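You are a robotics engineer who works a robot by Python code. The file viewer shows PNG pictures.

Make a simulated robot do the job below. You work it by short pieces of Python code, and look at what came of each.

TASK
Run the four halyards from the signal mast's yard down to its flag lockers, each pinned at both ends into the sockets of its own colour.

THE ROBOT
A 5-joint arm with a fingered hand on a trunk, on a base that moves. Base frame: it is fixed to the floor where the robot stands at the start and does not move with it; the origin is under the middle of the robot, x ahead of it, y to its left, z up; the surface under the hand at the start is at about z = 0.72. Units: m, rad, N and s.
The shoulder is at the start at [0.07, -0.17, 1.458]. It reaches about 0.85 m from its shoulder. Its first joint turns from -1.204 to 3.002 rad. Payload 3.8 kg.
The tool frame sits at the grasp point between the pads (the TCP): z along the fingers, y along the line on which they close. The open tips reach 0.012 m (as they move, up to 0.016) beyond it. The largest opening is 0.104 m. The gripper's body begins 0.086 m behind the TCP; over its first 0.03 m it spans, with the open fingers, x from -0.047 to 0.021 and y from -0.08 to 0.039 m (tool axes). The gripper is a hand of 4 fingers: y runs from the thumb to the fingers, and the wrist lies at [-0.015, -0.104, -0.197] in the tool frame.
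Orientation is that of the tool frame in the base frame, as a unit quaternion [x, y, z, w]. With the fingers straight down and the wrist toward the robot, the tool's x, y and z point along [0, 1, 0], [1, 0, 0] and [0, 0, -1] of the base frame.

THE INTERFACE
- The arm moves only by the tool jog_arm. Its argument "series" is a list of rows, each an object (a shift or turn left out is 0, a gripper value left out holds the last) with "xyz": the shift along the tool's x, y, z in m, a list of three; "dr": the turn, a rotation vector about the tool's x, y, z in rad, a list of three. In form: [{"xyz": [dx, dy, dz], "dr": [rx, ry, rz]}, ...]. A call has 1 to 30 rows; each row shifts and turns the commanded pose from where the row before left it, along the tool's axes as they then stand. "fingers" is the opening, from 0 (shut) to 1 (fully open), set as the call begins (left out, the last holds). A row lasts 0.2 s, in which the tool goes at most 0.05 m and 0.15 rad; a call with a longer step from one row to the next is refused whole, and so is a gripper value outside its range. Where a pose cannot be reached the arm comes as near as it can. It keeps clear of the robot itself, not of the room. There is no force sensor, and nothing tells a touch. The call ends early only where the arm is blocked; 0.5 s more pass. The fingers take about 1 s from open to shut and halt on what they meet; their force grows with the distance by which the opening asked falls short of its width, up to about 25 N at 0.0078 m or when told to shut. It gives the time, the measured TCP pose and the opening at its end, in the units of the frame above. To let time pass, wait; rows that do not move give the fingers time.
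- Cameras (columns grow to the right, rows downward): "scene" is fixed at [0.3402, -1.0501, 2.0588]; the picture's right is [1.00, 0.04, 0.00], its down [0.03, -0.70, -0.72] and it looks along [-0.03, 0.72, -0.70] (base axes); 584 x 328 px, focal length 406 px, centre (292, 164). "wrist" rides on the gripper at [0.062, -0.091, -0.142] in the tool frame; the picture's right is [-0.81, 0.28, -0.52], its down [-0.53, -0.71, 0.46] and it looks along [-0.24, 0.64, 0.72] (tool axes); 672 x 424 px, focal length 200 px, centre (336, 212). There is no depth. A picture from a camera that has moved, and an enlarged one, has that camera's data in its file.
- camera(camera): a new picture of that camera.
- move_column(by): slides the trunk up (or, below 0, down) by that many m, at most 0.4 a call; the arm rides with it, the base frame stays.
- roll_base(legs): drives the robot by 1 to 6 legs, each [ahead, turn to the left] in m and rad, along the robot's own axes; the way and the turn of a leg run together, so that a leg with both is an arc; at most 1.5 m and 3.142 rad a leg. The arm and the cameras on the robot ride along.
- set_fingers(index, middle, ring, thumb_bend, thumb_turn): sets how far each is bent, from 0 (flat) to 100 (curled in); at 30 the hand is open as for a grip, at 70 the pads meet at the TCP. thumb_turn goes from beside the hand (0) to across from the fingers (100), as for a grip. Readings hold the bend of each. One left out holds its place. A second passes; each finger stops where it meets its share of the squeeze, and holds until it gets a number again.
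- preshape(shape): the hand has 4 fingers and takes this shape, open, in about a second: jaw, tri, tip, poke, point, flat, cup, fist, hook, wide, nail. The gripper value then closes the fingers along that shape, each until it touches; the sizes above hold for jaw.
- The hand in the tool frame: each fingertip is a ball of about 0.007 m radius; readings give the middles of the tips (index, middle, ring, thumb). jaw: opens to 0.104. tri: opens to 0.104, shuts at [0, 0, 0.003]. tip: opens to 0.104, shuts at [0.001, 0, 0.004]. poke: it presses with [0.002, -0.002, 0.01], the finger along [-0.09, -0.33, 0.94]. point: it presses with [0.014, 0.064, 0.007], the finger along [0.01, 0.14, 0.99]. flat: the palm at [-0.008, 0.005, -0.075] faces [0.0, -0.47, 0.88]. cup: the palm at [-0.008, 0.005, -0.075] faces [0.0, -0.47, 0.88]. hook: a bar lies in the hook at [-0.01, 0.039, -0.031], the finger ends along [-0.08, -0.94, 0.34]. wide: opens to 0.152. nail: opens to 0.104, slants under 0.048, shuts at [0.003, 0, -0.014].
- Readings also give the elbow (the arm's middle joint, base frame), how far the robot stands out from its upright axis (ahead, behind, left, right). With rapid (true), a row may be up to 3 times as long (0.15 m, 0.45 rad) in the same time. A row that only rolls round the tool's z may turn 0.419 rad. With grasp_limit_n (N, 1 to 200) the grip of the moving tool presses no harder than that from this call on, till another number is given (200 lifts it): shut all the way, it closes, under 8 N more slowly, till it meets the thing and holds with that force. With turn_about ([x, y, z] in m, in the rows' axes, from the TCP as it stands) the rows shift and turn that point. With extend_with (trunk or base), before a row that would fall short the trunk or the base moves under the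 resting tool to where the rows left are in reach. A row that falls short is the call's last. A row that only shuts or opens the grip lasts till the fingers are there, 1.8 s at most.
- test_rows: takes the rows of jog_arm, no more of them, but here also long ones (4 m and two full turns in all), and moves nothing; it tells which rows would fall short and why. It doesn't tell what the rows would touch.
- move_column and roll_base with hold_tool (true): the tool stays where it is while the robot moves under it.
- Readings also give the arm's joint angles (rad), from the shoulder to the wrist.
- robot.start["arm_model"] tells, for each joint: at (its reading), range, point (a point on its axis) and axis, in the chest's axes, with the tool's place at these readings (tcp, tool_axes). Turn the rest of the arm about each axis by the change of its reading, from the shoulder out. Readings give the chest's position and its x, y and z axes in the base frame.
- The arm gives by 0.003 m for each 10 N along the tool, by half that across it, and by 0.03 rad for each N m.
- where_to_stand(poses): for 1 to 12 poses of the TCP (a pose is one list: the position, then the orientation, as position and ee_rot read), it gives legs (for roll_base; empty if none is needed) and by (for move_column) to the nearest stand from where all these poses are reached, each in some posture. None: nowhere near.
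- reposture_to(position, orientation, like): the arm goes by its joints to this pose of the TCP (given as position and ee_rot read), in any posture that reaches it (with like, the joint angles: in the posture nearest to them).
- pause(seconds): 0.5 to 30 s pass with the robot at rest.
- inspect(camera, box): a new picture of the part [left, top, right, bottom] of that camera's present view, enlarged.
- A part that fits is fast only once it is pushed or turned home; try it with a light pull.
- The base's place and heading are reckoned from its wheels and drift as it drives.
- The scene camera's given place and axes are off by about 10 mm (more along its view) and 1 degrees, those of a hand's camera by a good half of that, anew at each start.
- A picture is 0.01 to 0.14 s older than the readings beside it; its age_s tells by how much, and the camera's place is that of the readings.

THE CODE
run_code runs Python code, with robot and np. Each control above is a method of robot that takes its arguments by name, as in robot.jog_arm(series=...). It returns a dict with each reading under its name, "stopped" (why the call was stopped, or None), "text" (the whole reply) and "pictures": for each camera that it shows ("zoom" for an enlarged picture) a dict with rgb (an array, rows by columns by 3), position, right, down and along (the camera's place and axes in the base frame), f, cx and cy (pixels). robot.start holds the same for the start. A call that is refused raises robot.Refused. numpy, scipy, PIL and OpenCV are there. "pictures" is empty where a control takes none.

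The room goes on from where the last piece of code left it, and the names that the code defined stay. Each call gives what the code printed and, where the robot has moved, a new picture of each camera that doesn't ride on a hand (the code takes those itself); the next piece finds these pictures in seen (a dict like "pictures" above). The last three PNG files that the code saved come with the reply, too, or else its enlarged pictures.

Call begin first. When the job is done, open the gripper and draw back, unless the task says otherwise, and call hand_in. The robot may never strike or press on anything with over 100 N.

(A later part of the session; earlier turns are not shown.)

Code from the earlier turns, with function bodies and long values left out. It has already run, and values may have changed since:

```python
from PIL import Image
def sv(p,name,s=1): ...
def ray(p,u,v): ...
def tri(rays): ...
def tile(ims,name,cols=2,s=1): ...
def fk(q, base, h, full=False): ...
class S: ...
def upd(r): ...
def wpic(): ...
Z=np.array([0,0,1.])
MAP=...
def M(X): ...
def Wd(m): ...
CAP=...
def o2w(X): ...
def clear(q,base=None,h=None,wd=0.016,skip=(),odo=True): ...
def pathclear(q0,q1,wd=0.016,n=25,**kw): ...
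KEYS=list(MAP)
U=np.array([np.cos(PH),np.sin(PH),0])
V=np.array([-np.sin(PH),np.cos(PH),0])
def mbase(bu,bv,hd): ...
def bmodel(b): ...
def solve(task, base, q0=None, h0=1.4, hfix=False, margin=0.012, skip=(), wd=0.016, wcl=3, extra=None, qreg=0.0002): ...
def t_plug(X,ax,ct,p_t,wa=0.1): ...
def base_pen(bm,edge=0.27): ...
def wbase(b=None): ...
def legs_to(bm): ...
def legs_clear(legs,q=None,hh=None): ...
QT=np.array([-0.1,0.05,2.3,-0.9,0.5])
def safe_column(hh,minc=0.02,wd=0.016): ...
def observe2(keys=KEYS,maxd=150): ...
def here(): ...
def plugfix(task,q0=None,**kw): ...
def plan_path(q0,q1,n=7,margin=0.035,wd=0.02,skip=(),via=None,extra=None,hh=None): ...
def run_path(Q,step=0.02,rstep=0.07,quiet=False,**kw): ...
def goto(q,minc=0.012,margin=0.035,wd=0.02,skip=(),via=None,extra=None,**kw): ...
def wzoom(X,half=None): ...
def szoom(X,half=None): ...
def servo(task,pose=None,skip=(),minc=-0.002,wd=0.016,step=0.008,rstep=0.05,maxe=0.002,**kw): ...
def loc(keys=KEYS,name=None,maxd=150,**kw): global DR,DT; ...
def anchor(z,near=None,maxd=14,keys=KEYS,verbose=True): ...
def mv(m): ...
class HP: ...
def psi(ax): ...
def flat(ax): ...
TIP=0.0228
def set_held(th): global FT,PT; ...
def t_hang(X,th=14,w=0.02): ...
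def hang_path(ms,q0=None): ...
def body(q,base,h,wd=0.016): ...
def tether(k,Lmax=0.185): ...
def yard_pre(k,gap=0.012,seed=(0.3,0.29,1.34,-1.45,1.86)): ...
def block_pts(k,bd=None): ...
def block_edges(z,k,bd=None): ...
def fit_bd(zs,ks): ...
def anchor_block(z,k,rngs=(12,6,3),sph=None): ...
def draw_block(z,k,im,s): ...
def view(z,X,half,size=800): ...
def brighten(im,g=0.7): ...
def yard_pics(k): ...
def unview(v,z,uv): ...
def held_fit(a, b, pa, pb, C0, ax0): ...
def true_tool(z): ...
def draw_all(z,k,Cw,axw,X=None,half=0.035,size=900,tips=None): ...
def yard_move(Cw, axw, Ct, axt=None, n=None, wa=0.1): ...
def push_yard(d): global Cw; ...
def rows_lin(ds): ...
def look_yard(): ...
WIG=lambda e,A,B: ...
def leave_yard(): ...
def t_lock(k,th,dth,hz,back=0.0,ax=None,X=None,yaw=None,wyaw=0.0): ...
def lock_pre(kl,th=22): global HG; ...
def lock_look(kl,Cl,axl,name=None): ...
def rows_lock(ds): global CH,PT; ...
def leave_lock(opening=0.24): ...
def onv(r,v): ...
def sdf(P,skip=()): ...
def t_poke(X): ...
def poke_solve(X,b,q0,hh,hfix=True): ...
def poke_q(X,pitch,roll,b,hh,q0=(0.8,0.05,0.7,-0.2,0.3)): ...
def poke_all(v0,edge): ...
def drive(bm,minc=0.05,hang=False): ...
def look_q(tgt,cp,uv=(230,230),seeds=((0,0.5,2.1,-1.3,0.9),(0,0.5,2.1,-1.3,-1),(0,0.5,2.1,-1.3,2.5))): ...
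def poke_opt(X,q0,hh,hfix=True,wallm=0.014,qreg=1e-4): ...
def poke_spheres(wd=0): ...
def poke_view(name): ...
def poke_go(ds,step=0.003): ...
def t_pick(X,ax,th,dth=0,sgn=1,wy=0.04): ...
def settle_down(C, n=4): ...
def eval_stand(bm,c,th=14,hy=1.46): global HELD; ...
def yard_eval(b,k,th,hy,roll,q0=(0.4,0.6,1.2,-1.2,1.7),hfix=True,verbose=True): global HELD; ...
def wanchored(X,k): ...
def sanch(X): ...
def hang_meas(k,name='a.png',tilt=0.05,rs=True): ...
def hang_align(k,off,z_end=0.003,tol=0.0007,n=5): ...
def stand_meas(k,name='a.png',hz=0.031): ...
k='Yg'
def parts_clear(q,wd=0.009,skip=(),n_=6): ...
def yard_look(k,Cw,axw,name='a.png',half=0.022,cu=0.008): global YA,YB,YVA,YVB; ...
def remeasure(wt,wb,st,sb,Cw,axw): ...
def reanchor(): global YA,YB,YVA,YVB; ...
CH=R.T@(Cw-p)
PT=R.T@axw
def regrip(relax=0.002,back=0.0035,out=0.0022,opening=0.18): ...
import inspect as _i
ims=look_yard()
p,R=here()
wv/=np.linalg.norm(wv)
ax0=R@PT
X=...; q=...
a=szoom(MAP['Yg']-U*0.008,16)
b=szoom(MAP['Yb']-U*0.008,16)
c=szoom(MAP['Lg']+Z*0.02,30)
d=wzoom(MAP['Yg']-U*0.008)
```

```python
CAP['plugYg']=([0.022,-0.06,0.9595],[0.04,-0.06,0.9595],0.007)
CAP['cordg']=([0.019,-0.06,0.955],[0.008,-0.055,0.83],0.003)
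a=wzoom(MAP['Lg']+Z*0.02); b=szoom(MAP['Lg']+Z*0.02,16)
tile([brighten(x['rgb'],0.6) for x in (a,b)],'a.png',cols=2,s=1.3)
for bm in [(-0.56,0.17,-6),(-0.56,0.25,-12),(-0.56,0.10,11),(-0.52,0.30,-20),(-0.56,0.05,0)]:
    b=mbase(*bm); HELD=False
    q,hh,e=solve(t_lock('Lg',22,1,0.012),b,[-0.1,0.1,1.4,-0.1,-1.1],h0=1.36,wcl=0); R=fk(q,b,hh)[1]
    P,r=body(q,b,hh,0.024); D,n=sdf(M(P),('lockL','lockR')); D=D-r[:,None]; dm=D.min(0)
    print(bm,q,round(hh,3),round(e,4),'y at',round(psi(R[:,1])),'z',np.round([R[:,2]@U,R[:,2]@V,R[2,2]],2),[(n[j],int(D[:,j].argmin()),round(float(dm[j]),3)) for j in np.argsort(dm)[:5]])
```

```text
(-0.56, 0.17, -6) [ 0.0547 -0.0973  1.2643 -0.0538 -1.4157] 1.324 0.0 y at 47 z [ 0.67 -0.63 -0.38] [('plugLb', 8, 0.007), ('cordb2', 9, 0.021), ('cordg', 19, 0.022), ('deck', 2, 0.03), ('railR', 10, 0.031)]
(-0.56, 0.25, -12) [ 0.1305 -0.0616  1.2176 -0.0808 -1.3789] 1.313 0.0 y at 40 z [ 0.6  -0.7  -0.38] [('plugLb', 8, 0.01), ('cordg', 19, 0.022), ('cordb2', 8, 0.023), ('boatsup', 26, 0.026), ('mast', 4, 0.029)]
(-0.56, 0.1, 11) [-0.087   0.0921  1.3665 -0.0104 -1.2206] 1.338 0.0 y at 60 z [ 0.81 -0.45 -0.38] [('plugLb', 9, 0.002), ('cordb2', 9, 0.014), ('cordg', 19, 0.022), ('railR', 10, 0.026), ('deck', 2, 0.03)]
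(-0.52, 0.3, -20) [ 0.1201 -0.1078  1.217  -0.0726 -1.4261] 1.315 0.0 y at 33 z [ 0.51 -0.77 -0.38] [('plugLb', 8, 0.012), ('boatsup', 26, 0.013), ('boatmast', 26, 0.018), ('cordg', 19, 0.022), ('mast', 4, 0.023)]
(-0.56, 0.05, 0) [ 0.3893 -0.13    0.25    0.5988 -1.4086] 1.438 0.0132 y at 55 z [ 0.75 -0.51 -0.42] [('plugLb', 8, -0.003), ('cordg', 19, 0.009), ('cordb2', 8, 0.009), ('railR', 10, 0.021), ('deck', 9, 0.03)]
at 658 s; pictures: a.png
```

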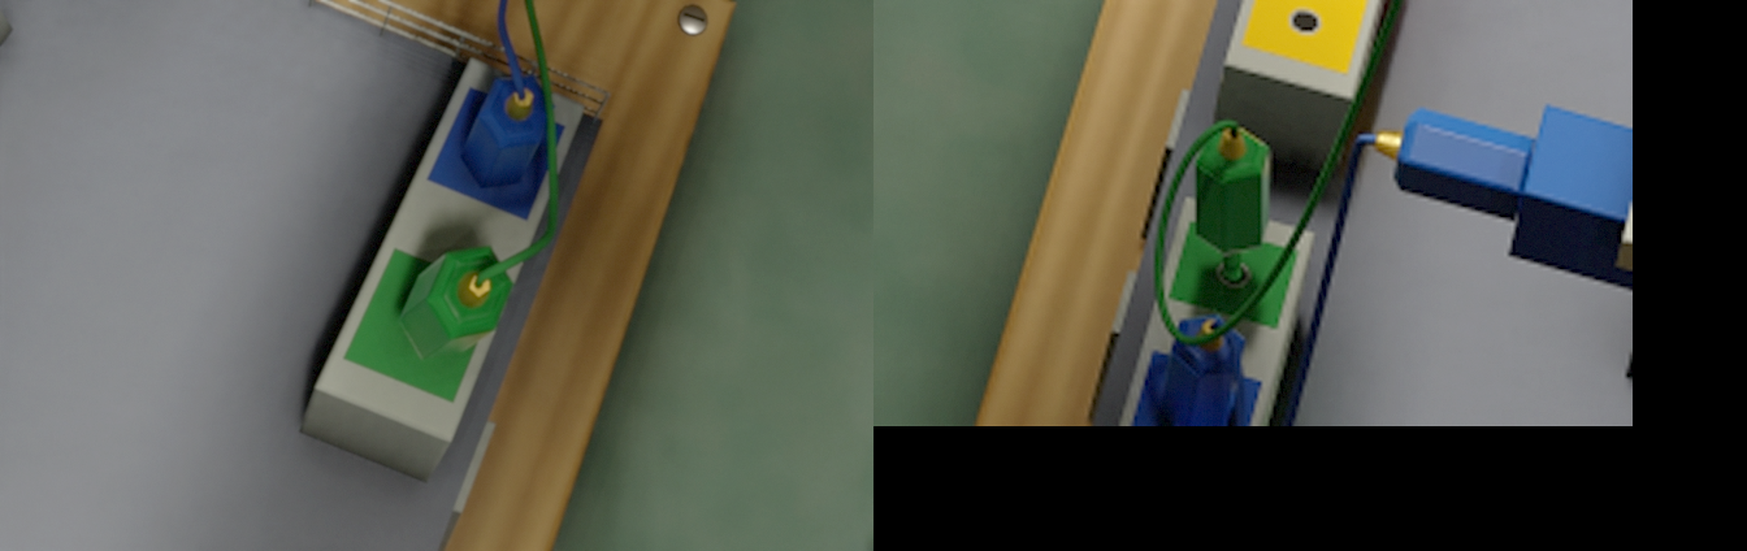

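```python
a=wanchored(MAP['Lg']+Z*0.02,'Ly'); b=sanch(MAP['Lg']+Z*0.02)
print(a['rgb'].shape,b['rgb'].shape,a['anch'],b['anch'])
a0=wzoom(MAP['Lg']+Z*0.02); b0=szoom(MAP['Lg']+Z*0.02,16); b0['cx']+=0.7*b0['f']/4837
b0=anchor(b0,MAP['Lg']+Z*0.02,verbose=False,maxd=2.5,keys=['Ly'])
wp=np.array([(478,287),(488,273),(520,258),(548,244),(555,215),(552,150),(545,90),(532,5)])/1.3
sp=np.array([(1233,140),(1228,123),(1200,138),(1175,170),(1160,230),(1162,290),(1175,328),(1195,342),(1225,330),(1265,295),(1300,240),(1340,150),(1390,10)])/1.3-[672,0]
spd=np.concatenate([np.linspace(x,y,12,endpoint=False) for x,y in zip(sp[:-1],sp[1:])])
for w_ in wp:
    res=[tri([ray(a,*w_),ray(b0,*s_)]) for s_ in spd]; e=np.array([r_[1][0] for r_ in res])
    idx=[i for i in range(len(e)) if (i==0 or e[i]<=e[i-1]) and (i==len(e)-1 or e[i]<=e[i+1])]
    print(w_.round(0),[(i,((M(res[i][0])-M(MAP['Lg']))*1000).round(0).tolist(),round(e[i]*1000,1)) for i in idx if e[i]<0.003])
```

```text
(424, 672, 3) (328, 584, 3) 0 1
[368. 221.] [(0, [-4.0, 3.0, 34.0], np.float64(0.7)), (80, [-5.0, -11.0, -7.0], np.float64(0.0))]
[375. 210.] [(0, [-4.0, 1.0, 36.0], np.float64(0.4)), (78, [-5.0, -13.0, -4.0], np.float64(0.0))]
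[400. 198.] [(16, [-8.0, -0.0, 41.0], np.float64(0.0)), (65, [-9.0, -14.0, 5.0], np.float64(0.0))]
[422. 188.] [(27, [-11.0, -4.0, 39.0], np.float64(0.0)), (53, [-12.0, -13.0, 17.0], np.float64(0.0))]
[427. 165.] [(24, [-10.0, -6.0, 45.0], np.float64(0.1)), (56, [-11.0, -17.0, 18.0], np.float64(0.0))]
[425. 115.] [(9, [-5.0, -11.0, 55.0], np.float64(0.0)), (71, [-7.0, -27.0, 18.0], np.float64(0.0))]
[419.  69.] [(0, [-2.0, -16.0, 60.0], np.float64(1.7)), (86, [-1.0, -33.0, 24.0], np.float64(0.1))]
[409.   4.] [(106, [7.0, -36.0, 44.0], np.float64(0.1))]
at 658 s; pictures: 989_zoom.png, 990_zoom.png, 991_zoom.png
```

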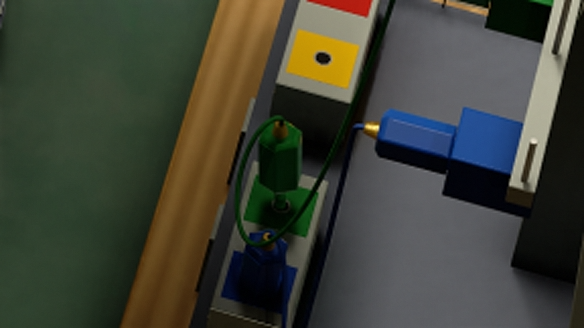

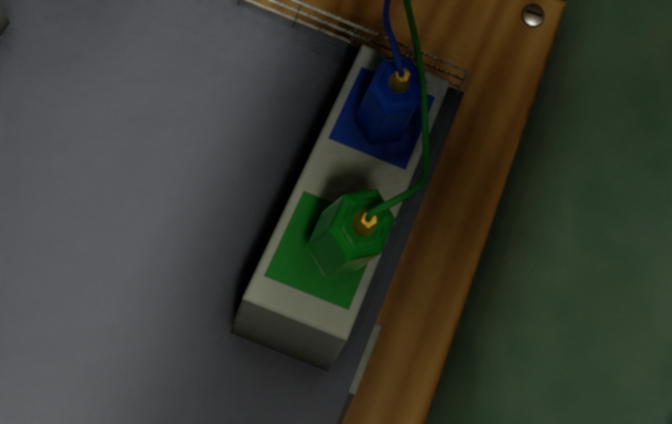

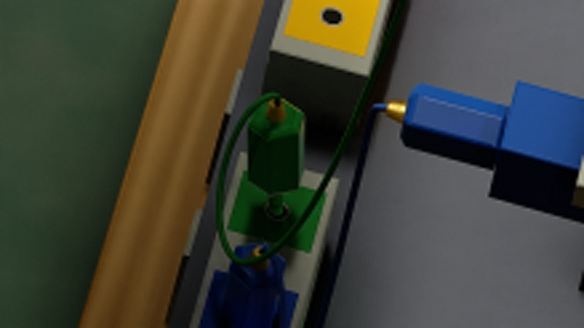

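```python
CAP['cordg2']=([0.008,-0.066,0.835],[-0.007,-0.057,0.811],0.003)
print(QT,M(fk(QT,wbase(),S.h)[0]))
goto(QT,wd=0.022)
print(legs_to([-0.56,0.25,-12]),legs_clear(legs_to([-0.56,0.25,-12])))
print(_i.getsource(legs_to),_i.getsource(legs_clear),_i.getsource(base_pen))
```

```text
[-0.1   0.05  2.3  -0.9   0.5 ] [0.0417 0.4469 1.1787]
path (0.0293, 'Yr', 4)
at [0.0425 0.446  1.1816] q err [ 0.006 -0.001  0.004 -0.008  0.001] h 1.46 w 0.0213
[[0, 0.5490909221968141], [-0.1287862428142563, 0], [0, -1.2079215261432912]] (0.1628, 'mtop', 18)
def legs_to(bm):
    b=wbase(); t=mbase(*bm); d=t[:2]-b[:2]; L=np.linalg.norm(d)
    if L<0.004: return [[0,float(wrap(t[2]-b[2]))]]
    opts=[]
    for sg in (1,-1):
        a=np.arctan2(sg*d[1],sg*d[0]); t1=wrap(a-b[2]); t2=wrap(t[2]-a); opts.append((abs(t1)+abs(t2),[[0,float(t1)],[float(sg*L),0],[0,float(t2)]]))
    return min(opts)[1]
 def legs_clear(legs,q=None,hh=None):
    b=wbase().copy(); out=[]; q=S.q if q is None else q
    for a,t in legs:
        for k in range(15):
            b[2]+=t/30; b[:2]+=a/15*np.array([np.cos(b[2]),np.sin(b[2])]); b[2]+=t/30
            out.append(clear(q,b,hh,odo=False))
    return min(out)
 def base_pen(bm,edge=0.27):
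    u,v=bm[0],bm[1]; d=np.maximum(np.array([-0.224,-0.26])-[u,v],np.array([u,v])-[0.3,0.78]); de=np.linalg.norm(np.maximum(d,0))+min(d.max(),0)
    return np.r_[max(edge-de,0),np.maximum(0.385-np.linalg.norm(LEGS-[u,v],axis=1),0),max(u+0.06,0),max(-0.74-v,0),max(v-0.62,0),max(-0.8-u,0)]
at 666 s; pictures: scene
```

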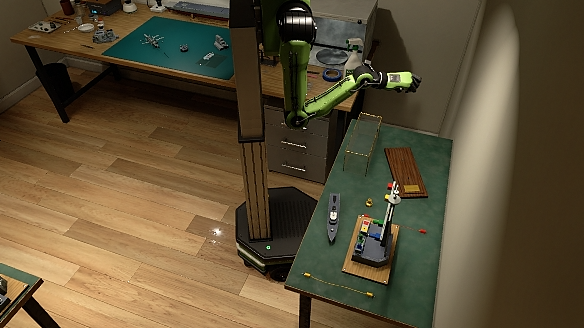

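```python
drive([-0.56,0.25,-12])
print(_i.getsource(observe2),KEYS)
kl='Lg'
ql,qa,hh=lock_pre(kl)
```

```text
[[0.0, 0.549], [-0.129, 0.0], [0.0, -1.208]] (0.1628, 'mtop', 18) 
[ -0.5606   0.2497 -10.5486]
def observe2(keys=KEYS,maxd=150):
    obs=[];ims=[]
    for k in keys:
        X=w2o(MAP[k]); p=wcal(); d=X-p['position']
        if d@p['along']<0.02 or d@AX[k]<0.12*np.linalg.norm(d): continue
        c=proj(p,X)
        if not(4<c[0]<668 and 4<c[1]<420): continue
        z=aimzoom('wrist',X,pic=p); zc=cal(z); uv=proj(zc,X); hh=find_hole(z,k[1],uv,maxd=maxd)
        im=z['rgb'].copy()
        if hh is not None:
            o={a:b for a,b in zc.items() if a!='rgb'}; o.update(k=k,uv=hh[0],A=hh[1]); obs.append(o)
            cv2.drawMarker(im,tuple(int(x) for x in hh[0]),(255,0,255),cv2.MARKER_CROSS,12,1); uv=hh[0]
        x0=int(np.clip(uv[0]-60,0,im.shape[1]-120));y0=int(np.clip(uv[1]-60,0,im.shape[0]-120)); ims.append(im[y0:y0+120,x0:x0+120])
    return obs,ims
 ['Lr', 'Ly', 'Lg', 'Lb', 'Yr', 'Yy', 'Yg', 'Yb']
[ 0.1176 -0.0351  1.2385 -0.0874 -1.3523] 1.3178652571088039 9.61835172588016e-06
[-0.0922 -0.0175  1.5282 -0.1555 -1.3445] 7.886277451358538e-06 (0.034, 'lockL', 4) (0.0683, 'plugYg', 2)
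at 672 s; pictures: scene
```

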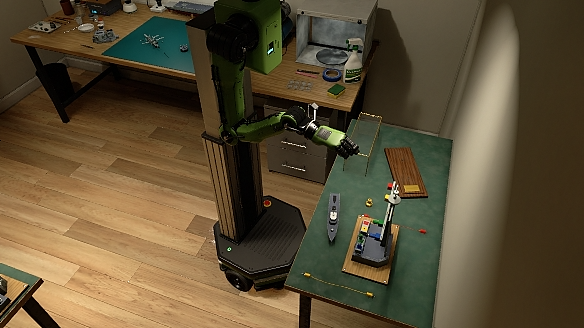

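```python
FK=['Lr','Ly','Yr','Yy']
q=look_q(Wd([0.02,0.06,0.87]),Wd([-0.13,0.06,1.02])); print(q,clear(q,wd=0.022),M(fk(q,wbase(),S.h)[0]))
goto(q,wd=0.022)
obs=loc(FK,'a.png'); print(len(obs),bmodel(wbase()))
sv(wpic()['rgb'],'b.png') if False else Image.fromarray(robot.camera(camera='wrist')['pictures']['wrist']['rgb']).save('b.png')
```

```text
[ 0.1256  0.0382  1.3076 -0.4285  0.173 ] (0.0077, 'plugYg', 4) [-0.0146 -0.0268  0.9123]
path (0.0077, 'plugYg', 4)
Traceback (most recent call last):
  File "code126", line 3, in <module>
    goto(q,wd=0.022)
    ~~~~^^^^^^^^^^^^
  File "code22", line 41, in goto
    print('path',c); assert c[0]>minc,c
                            ^^^^^^^^^
AssertionError: (0.0077, 'plugYg', 4)
at 672 s; pictures: none, as the robot has not moved
```

```python
for cp in ([-0.22,0.08,1.06],[-0.2,0.12,1.08],[-0.24,0.06,1.04]):
    q=look_q(Wd([0.02,0.06,0.87]),Wd(cp)); p,R=fk(q,wbase(),S.h); print(q,clear(q,wd=0.022),M(p))
q=look_q(Wd([0.02,0.06,0.87]),Wd([-0.22,0.08,1.06]))
if clear(q,wd=0.022)[0]>0.05:
    goto(q,wd=0.022,minc=0.03)
    obs=loc(FK,'a.png'); print(len(obs),bmodel(wbase()))
    Image.fromarray(robot.camera(camera='wrist')['pictures']['wrist']['rgb']).save('b.png')
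```

```text
[-0.1577  0.0281  1.8021 -0.4827 -0.106 ] (0.0963, 'disc', 4) [-0.0821 -0.0117  0.9892]
[-0.0597 -0.13    1.8574 -0.6982 -0.7123] (0.0851, 'disc', 4) [-0.0512  0.0246  1.023 ]
[-0.2252  0.1136  1.6891 -0.2642  0.3298] (0.0985, 'plugYg', 4) [-0.107  -0.0269  0.9552]
path (0.0958, 'disc', 4)
at [-0.0817 -0.0106  0.99  ] q err [ 0.0007 -0.0021 -0.0011  0.0027  0.001 ] h 1.4593 w 0.0213
localize ['Lr', 'Ly', 'Yr', 'Yy'] shift [ 2.2583  3.3109 -0.3648  1.3714] res px [ 0.2 -0.2 -0.1  0.  -0.1  0.1 -0.2  0.2] base [ -0.5625   0.2447 -10.4188]
4 [ -0.5625   0.2447 -10.4188]
at 675 s; pictures: scene, a.png, b.png
```

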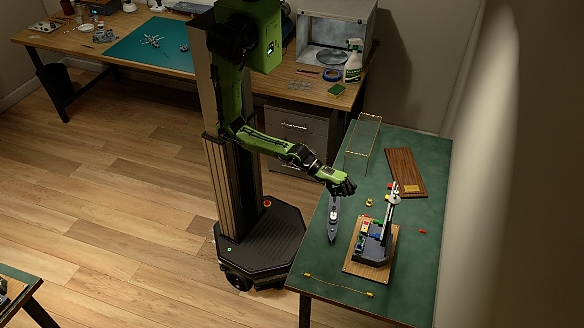

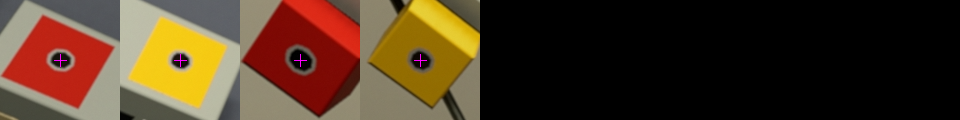

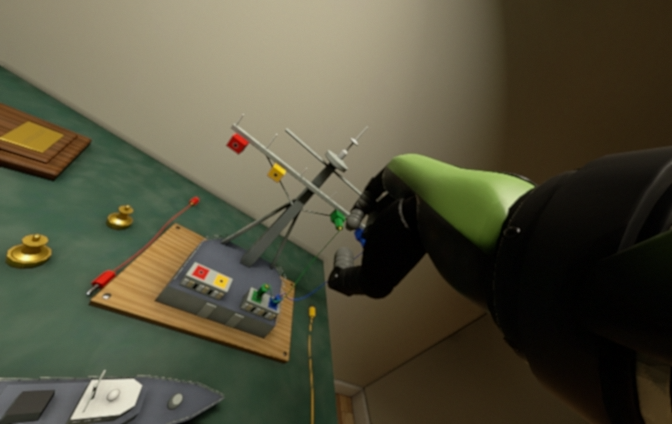

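```python
FREE=['Ly','Lr']
ql,qa,hh=lock_pre(kl)
Q,c=plan_path(S.q,qa,wd=0.032); print(c); assert c[0]>0.03
run_path(Q,fingers=0.32)
safe_column(hh,wd=0.032); print(S.h,S.w,M(o2w(S.p)))
obs=loc(FK,'b.png')
off=stand_meas(kl)
```

```text
[ 0.1191 -0.0422  1.2367 -0.0873 -1.3595] 1.317759732127692 9.835805819446472e-06
[-0.091  -0.0271  1.5271 -0.1557 -1.3544] 7.85329932087101e-06 (0.0344, 'lockL', 4) (0.0685, 'plugYg', 2)
(0.0682, 'plugYg', 1)
at [-0.055  -0.0414  0.9674] q err [-0.002   0.0031  0.0069 -0.0103  0.0004] h 1.4593 w 0.0323
1.3205 0.0323 [-0.0555 -0.0414  0.8259]
too few
  ferrule [-5.0215  3.6257 32.1712] 0.12
tip off mm [-0.9453  0.048  -2.1018] tilt [ 0.115 -0.101] cost 0.31 anch None 1
at 682 s; pictures: scene, b.png, a.png
```

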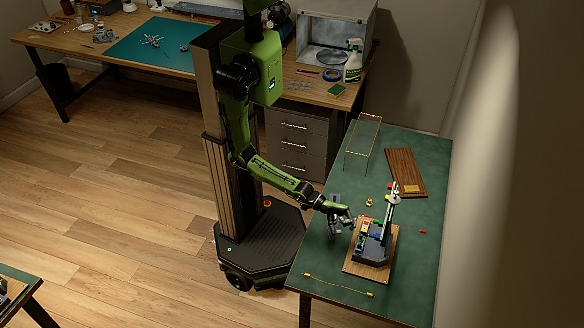

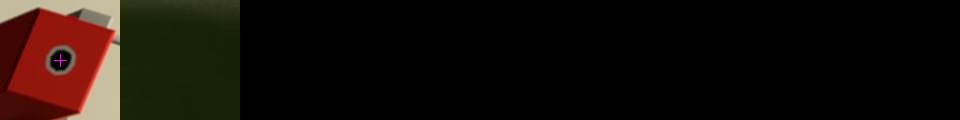

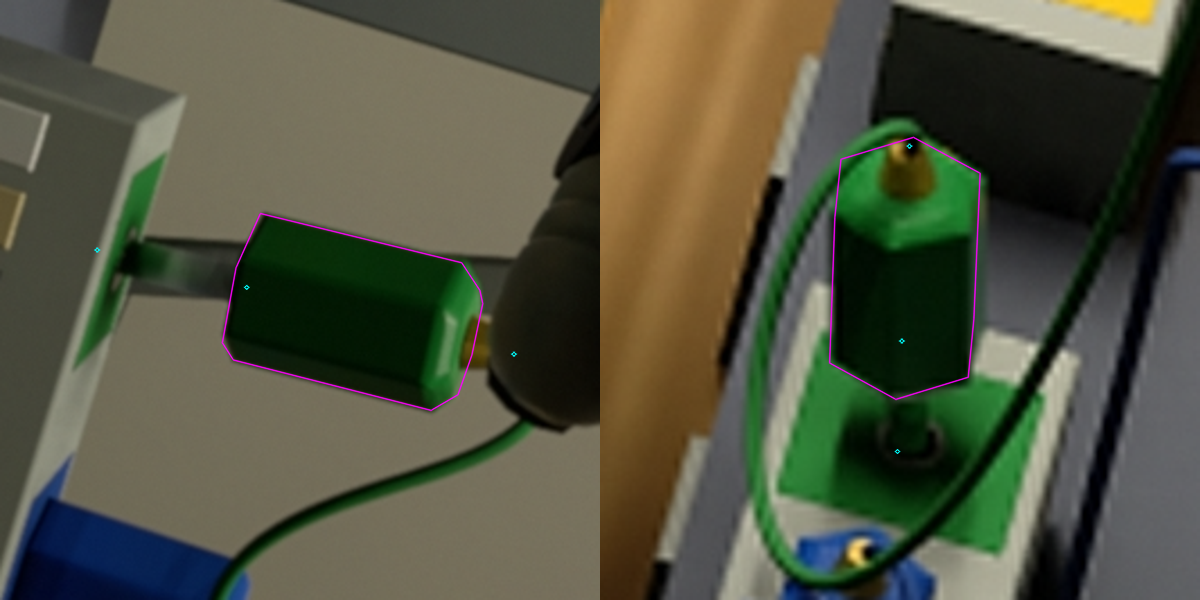

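```python
F=HP.F; tip=MAP[kl]-Z*0.002; axl=(tip-F)/np.linalg.norm(tip-F); Cl=tip-axl*TIP; Xp=Cl-axl*0.004
print((M(Xp)-M(MAP[kl]))*1000)
for bk in (0.022,0.011,0):
    q,_,e=plugfix(t_lock(kl,22,4,0,back=bk,X=Xp+Z*0.002)); print(q,e,parts_clear(q,wd=0.032),pathclear(S.q,q,wd=0.032))
servo(t_lock(kl,22,4,0,back=.022,X=Xp+Z*.002),wd=.032)
ims=lock_look(kl,Cl,axl,'a.png')
```

```text
[-3.8926  2.7937 24.3682]
[ 0.0459 -0.0759  1.3412 -0.1171 -1.397 ] 6.474245533154518e-06 [('lockL', 2, 0.019), ('lockR', 0, 0.026), ('cordg2', 8, 0.034), ('plugLb', 8, 0.036), ('boatsup', 26, 0.043), ('boatmast', 26, 0.043)] (0.0191, 'lockL', 2)
[ 0.0729 -0.0609  1.311  -0.1137 -1.3811] 6.7204134334842225e-06 [('lockL', 2, 0.02), ('lockR', 0, 0.022), ('cordg2', 8, 0.023), ('plugLb', 8, 0.025), ('cordg', 8, 0.034), ('cordb2', 8, 0.038)] (0.02, 'lockL', 2)
[ 0.1002 -0.0466  1.2792 -0.1092 -1.3658] 7.088921022830041e-06 [('cordg2', 8, 0.013), ('plugLb', 8, 0.015), ('lockR', 0, 0.02), ('lockL', 3, 0.023), ('cordg', 8, 0.024), ('cordb2', 8, 0.027)] (0.0125, 'cordg2', 8)
pinch [-19.1057  19.8752  23.4125] 0.0323 [ 0.0018  0.0244 -0.0128  0.0027 -0.0237 -0.0151]
at 685 s; pictures: scene, a.png
```

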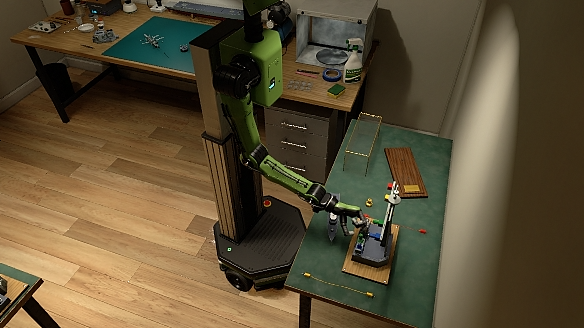

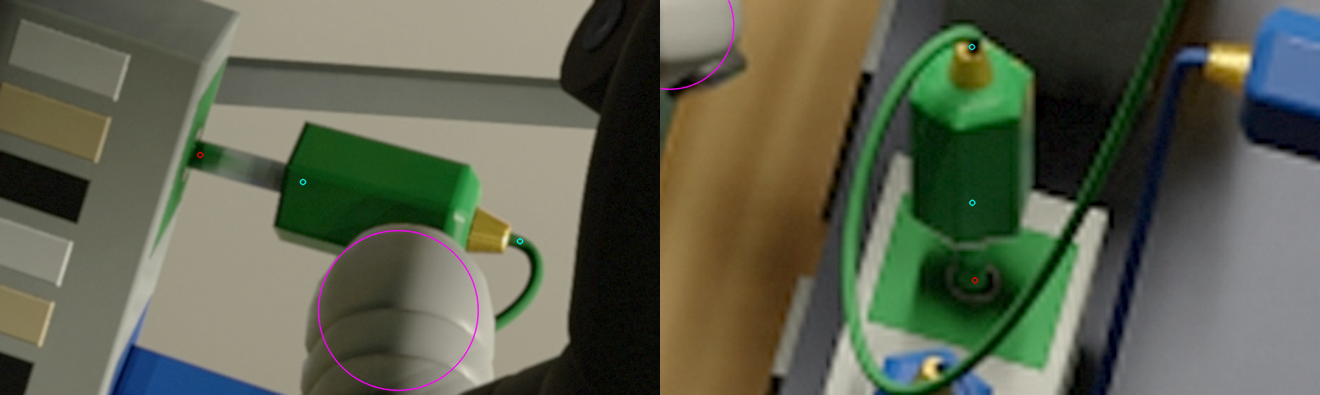

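```python
servo(t_lock(kl,22,4,0,back=.010,X=Xp+Z*.003),wd=.032,step=0.004)
ims=lock_look(kl,Cl,axl)
servo(t_lock(kl,22,4,0,back=.0,X=Xp+Z*.003),wd=.032,step=0.004)
ims+=lock_look(kl,Cl,axl); tile(ims,'a.png')
```

```text
pinch [-8.154   8.8673 25.9609] 0.0323 [ 0.0018  0.0244 -0.0128  0.0027 -0.0237 -0.0151]
pinch [-2.9618  3.6787 28.3678] 0.0323 [ 0.0018  0.0244 -0.0128  0.0027 -0.0237 -0.0151]
at 687 s; pictures: scene, a.png
```

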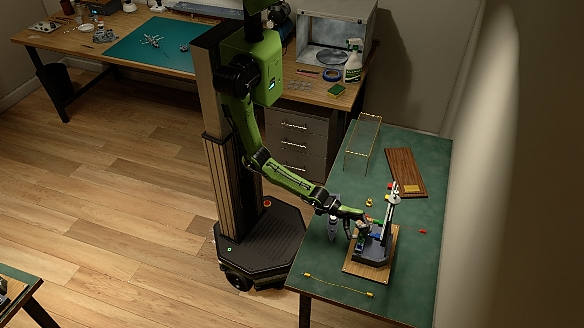

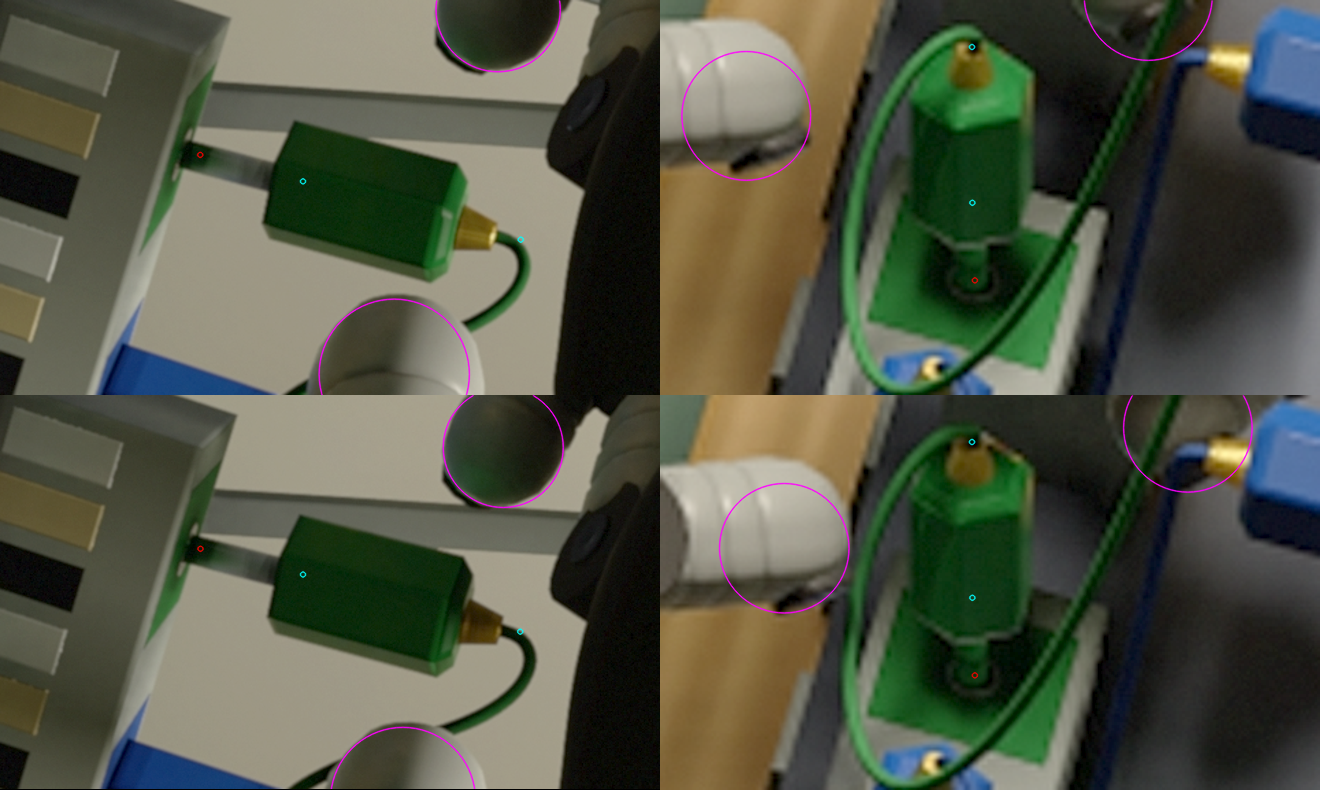

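```python
upd(robot.jog_arm(series=rows_lock([mv([-0.0005,-0.0005,-0.002])]*2)))
ims=lock_look(kl,Cl,axl)
upd(robot.jog_arm(series=[{}]*2,fingers=0.2,grasp_limit_n=6))
ims+=lock_look(kl,Cl,axl); tile(ims,'a.png')
```

```text
pinch [-4.3221  1.6204 26.3785] 0.0323 [ 0.0018  0.0244 -0.0128  0.0027 -0.0237 -0.0151]
pinch [-4.5215  0.9941 26.7613] 0.0205 [ 0.0017  0.0181 -0.0125  0.0015 -0.0186 -0.015 ]
at 689 s; pictures: scene, a.png
```

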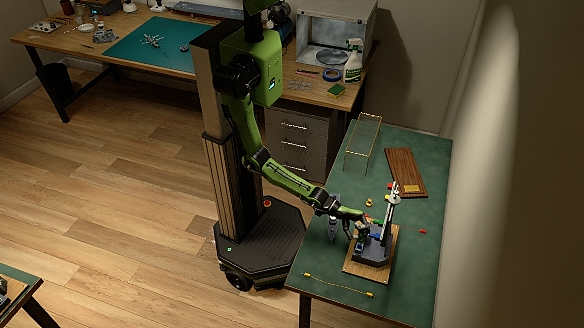

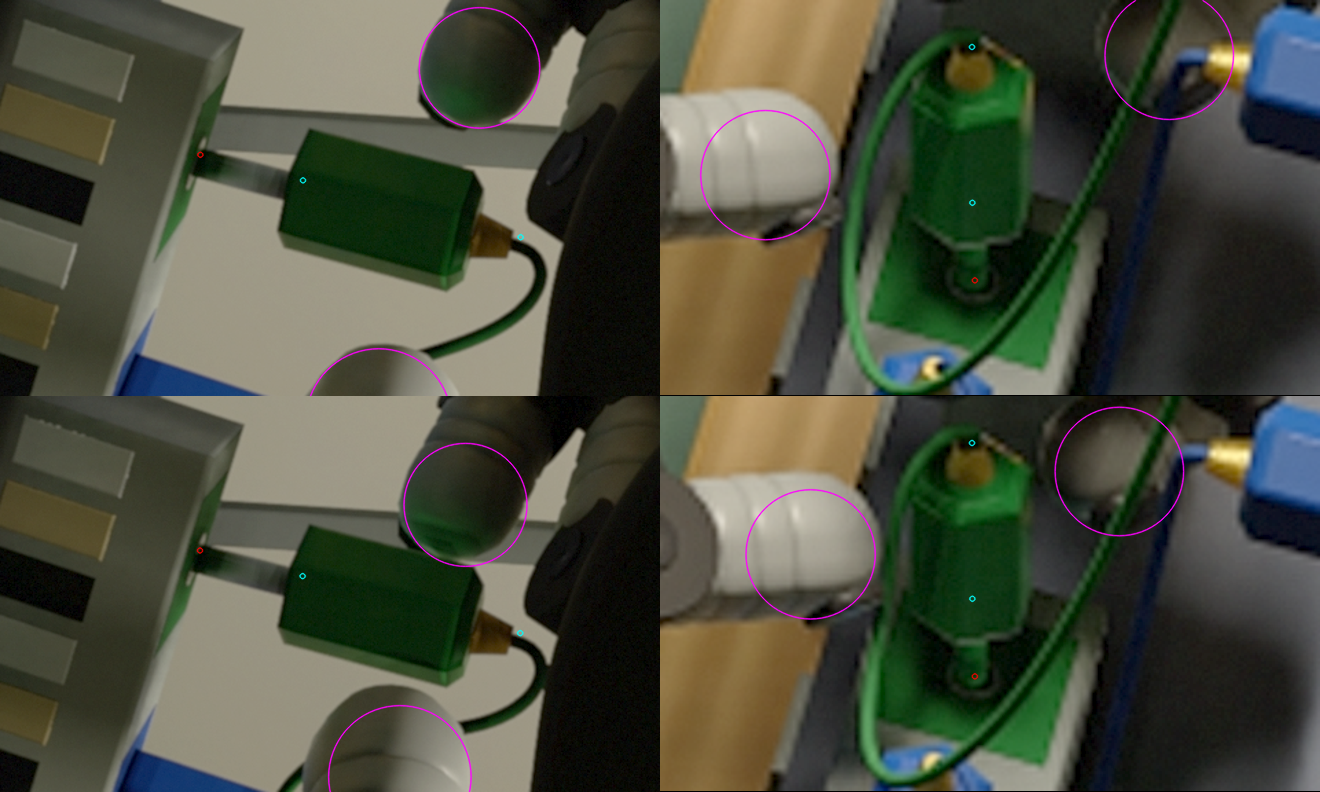

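```python
upd(robot.jog_arm(series=rows_lock([mv([0.0004,0.0004,-0.0015])])))
upd(robot.jog_arm(series=[{}]*3,fingers=0.0,grasp_limit_n=6))
ims=lock_look(kl,Cl,axl,'a.png')
```

```text
pinch [-5.4986  2.2644 23.8657] 0.0069 [ 0.0025  0.0099 -0.0136  0.0036 -0.0128 -0.0158]
at 691 s; pictures: scene, a.png
```

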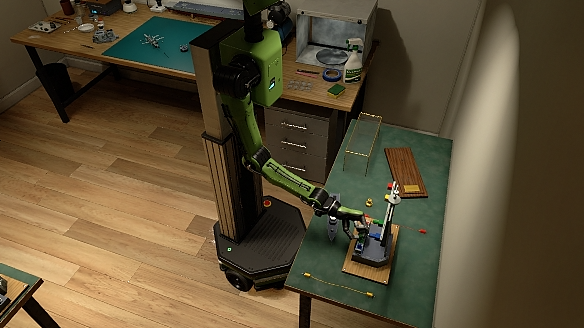

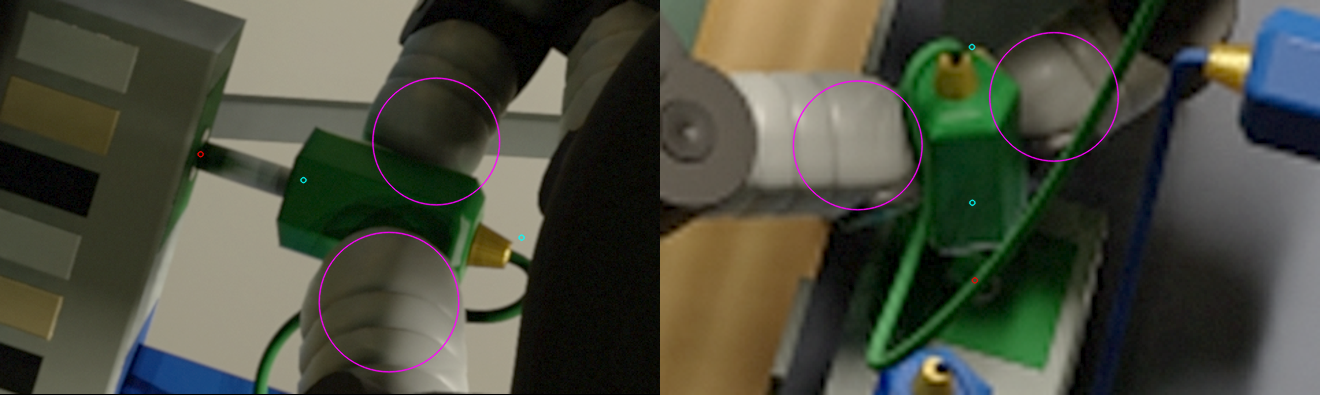

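```python
upd(robot.jog_arm(series=rows_lock([mv([0.00265,-0.0012,0.0])]*2)))
axl=-Z; Cl=MAP[kl]+Z*(TIP-0.002)
ims=lock_look(kl,Cl,axl,'a.png')
```

```text
pinch [-1.9558  0.0251 22.093 ] 0.007 [ 0.0025  0.0099 -0.0136  0.0036 -0.0128 -0.0158]
at 692 s; pictures: scene, a.png
```

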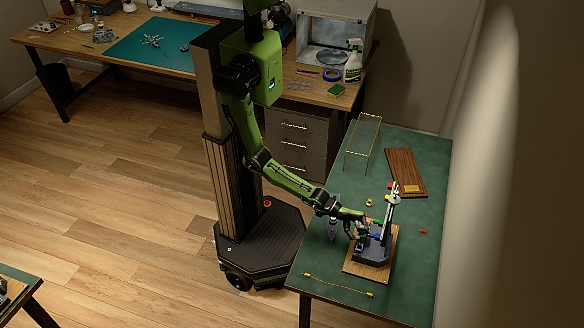

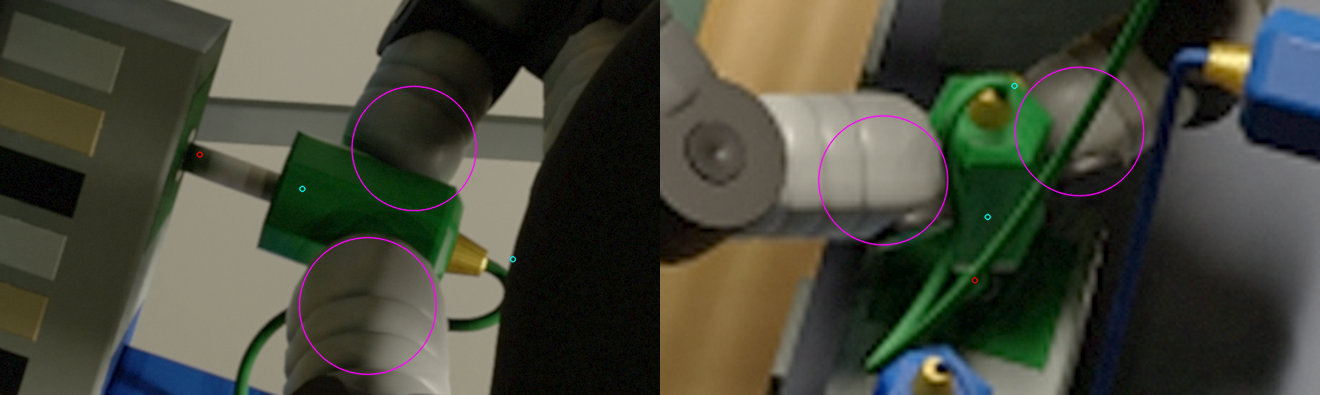

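```python
upd(robot.jog_arm(series=rows_lock([mv([0.0017,0.0003,0.0])])))
upd(robot.jog_arm(series=[{}]*3,fingers=0.0,grasp_limit_n=200))
ims=lock_look(kl,MAP[kl]+Z*(TIP-0.0035),axl)
upd(robot.jog_arm(series=rows_lock([-Z*0.002]*3)))
ims+=lock_look(kl,MAP[kl]+Z*0.009,axl); tile(ims,'a.png')
```

```text
pinch [ 0.5518  0.0211 22.5479] 0.0054 [ 0.0044  0.0085 -0.0129  0.002  -0.0121 -0.0162]
pinch [ 0.8539  0.136  18.673 ] 0.0054 [ 0.0044  0.0085 -0.0129  0.002  -0.0121 -0.0162]
at 694 s; pictures: scene, a.png
```

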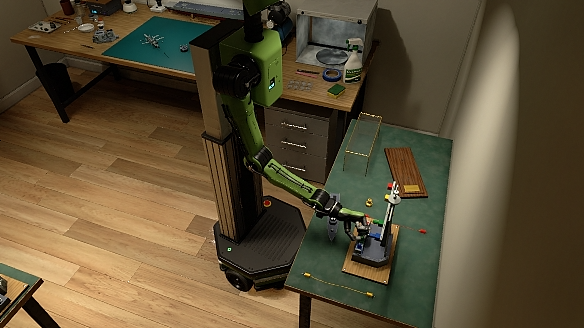

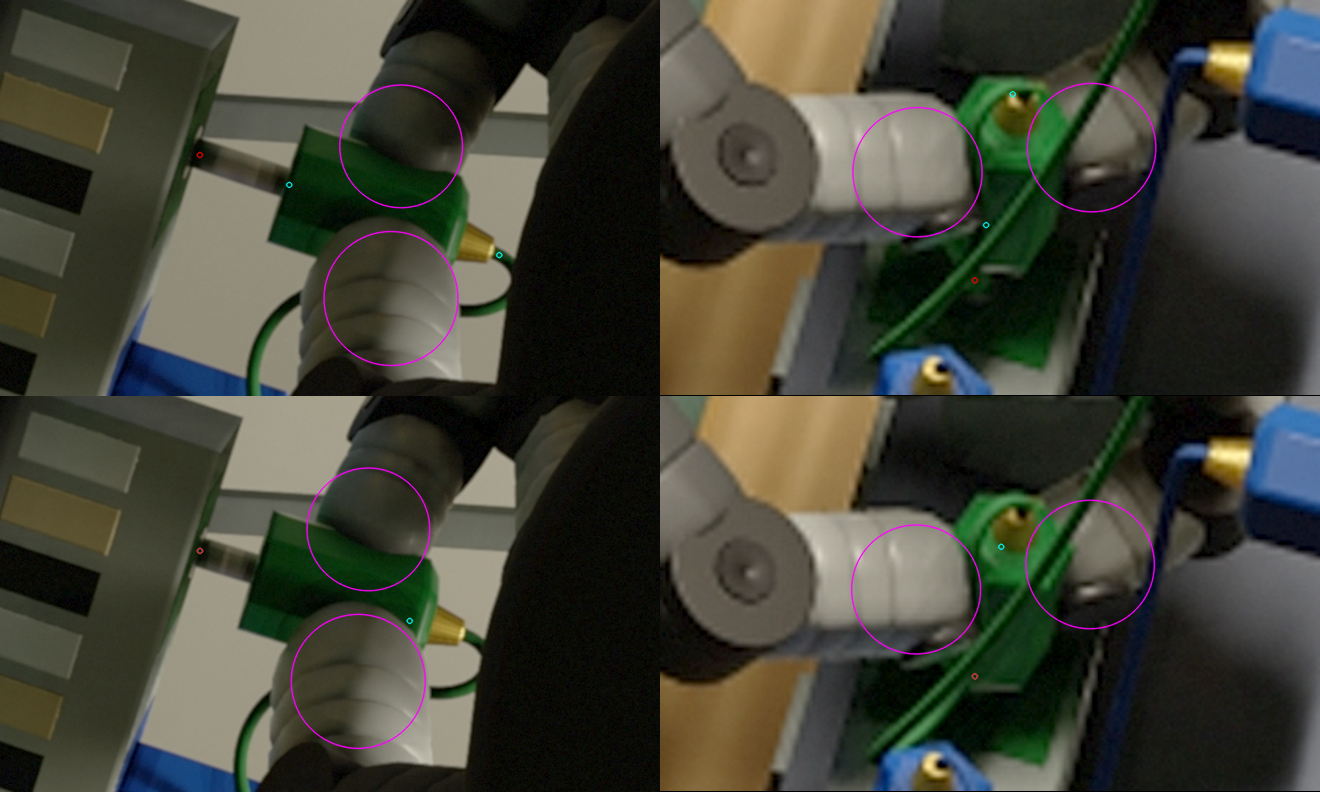

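```python
upd(robot.jog_arm(series=rows_lock([-Z*0.002]*3+WIG(0.001,U,V))))
ims=lock_look(kl,MAP[kl]+Z*0.009,axl)
upd(robot.jog_arm(series=rows_lock([-Z*0.002]*2+WIG(0.001,U,V))))
ims+=lock_look(kl,MAP[kl]+Z*0.009,axl); tile(ims,'a.png')
```

```text
pinch [ 0.0455  0.4951 16.0768] 0.0054 [ 0.0041  0.0076 -0.0141  0.0017 -0.012  -0.0161]
pinch [ 0.7324 -0.8953 14.7647] 0.0054 [ 0.0041  0.0076 -0.0141  0.     -0.012  -0.0155]
at 699 s; pictures: scene, a.png
```

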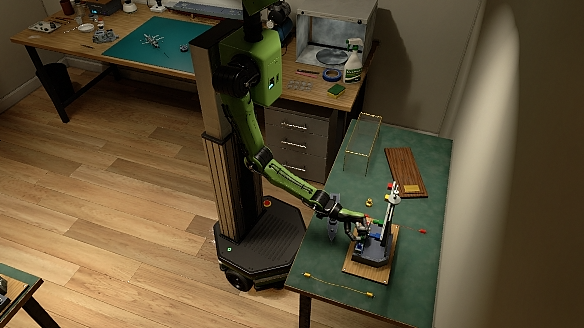

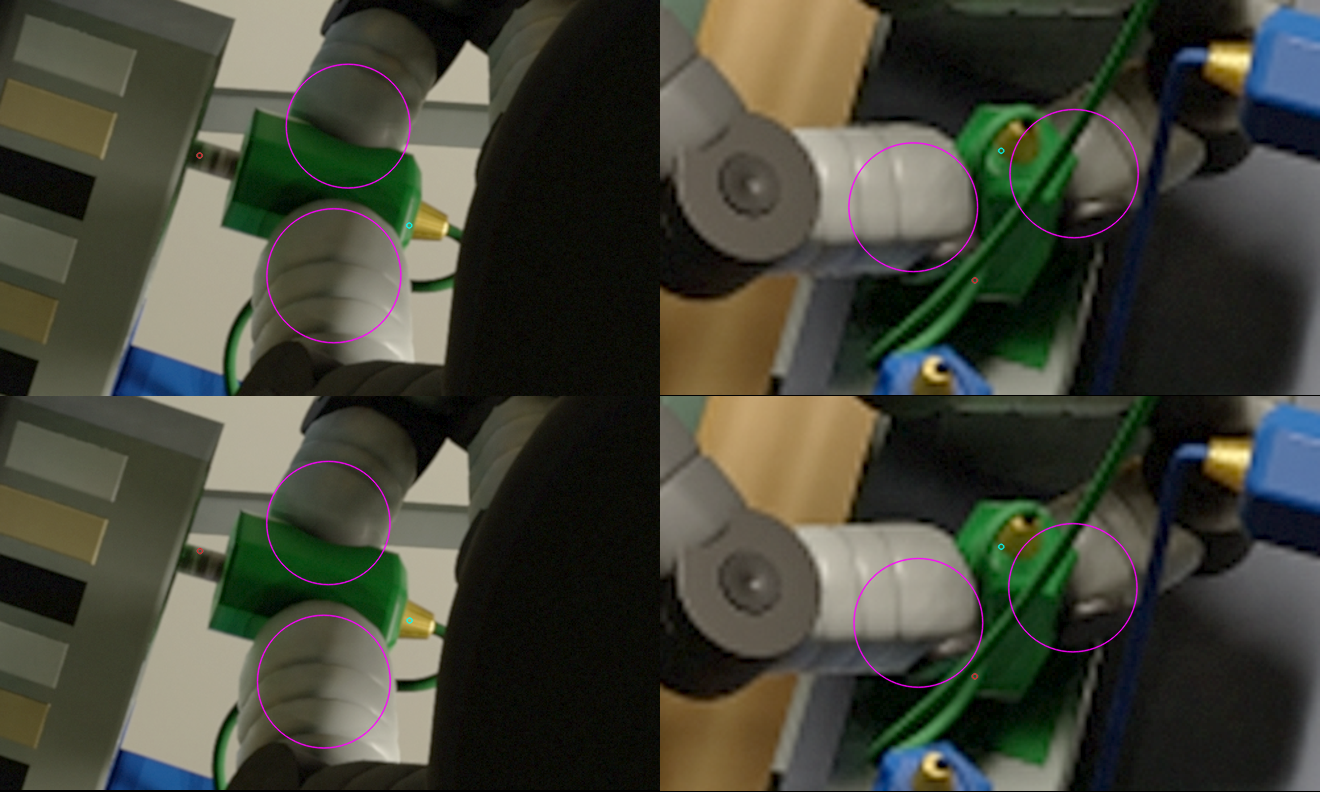

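```python
upd(robot.jog_arm(series=rows_lock([mv([-0.0018,0.0004,0.0]),0*U,0*U])))
ims=lock_look(kl,MAP[kl]+Z*0.009,axl)
upd(robot.jog_arm(series=rows_lock(WIG(0.0012,U,V))))
ims+=lock_look(kl,MAP[kl]+Z*0.009,axl); tile(ims,'a.png')
```

```text
pinch [-0.8238  0.4867 11.1713] 0.0052 [ 0.0041  0.0076 -0.0141  0.001  -0.0125 -0.0154]
pinch [-0.2729 -0.6752 11.0833] 0.0048 [ 0.0035  0.0078 -0.0127  0.001  -0.0125 -0.0154]
at 703 s; pictures: scene, a.png
```

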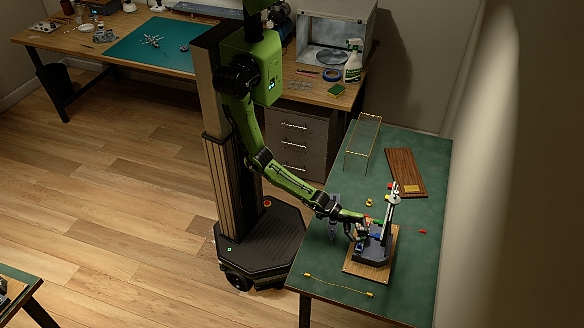

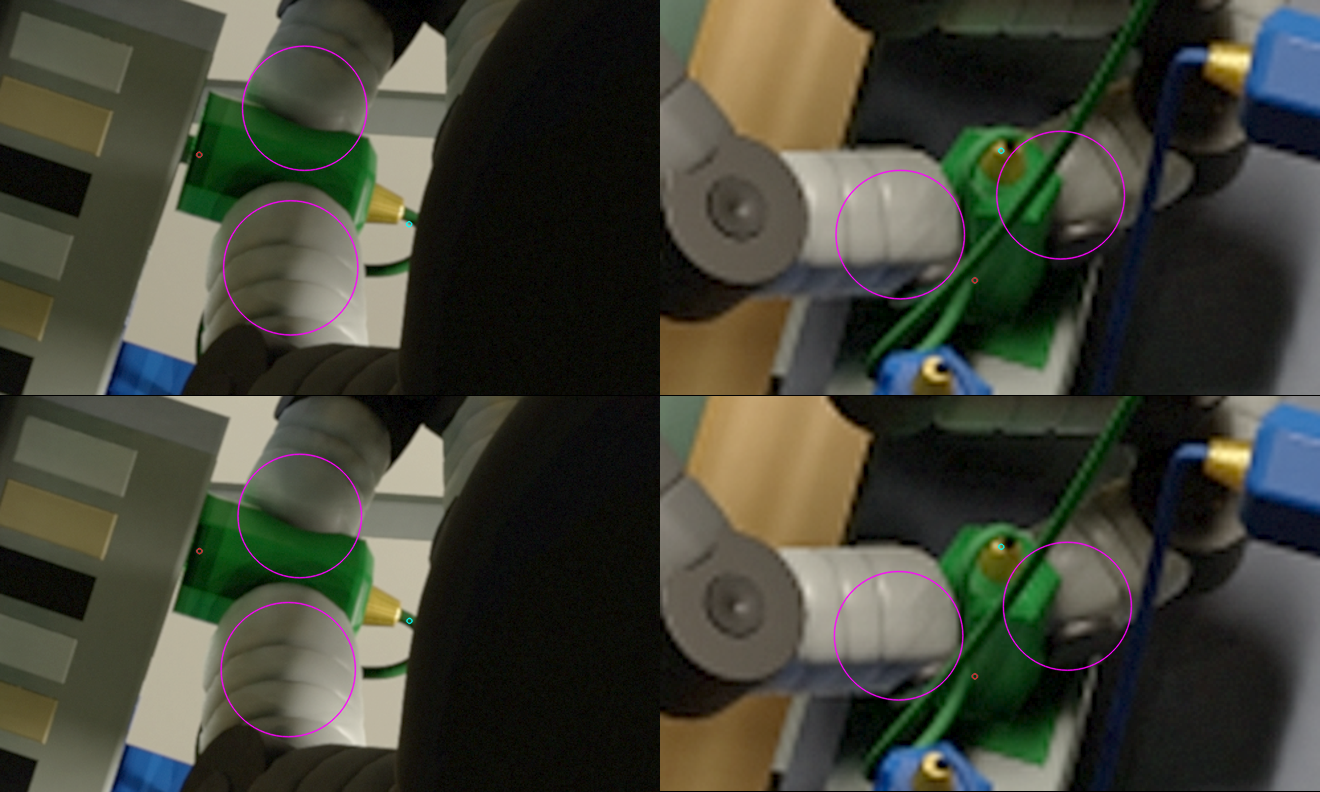

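```python
upd(robot.jog_arm(series=rows_lock([-Z*0.0015]+WIG(0.001,U,V))))
ims=lock_look(kl,MAP[kl]+Z*0.009,axl)
upd(robot.jog_arm(series=rows_lock([Z*0.0025]*3)))
ims+=lock_look(kl,MAP[kl]+Z*0.009,axl); tile(ims,'a.png')
```

```text
pinch [ 0.0004  0.4776 11.1534] 0.0049 [ 0.0035  0.0078 -0.0127  0.001  -0.0125 -0.0154]
pinch [-0.6754  1.7097 11.6992] 0.0046 [ 0.0046  0.0089 -0.0137  0.0013 -0.0115 -0.0159]
at 706 s; pictures: scene, a.png
```

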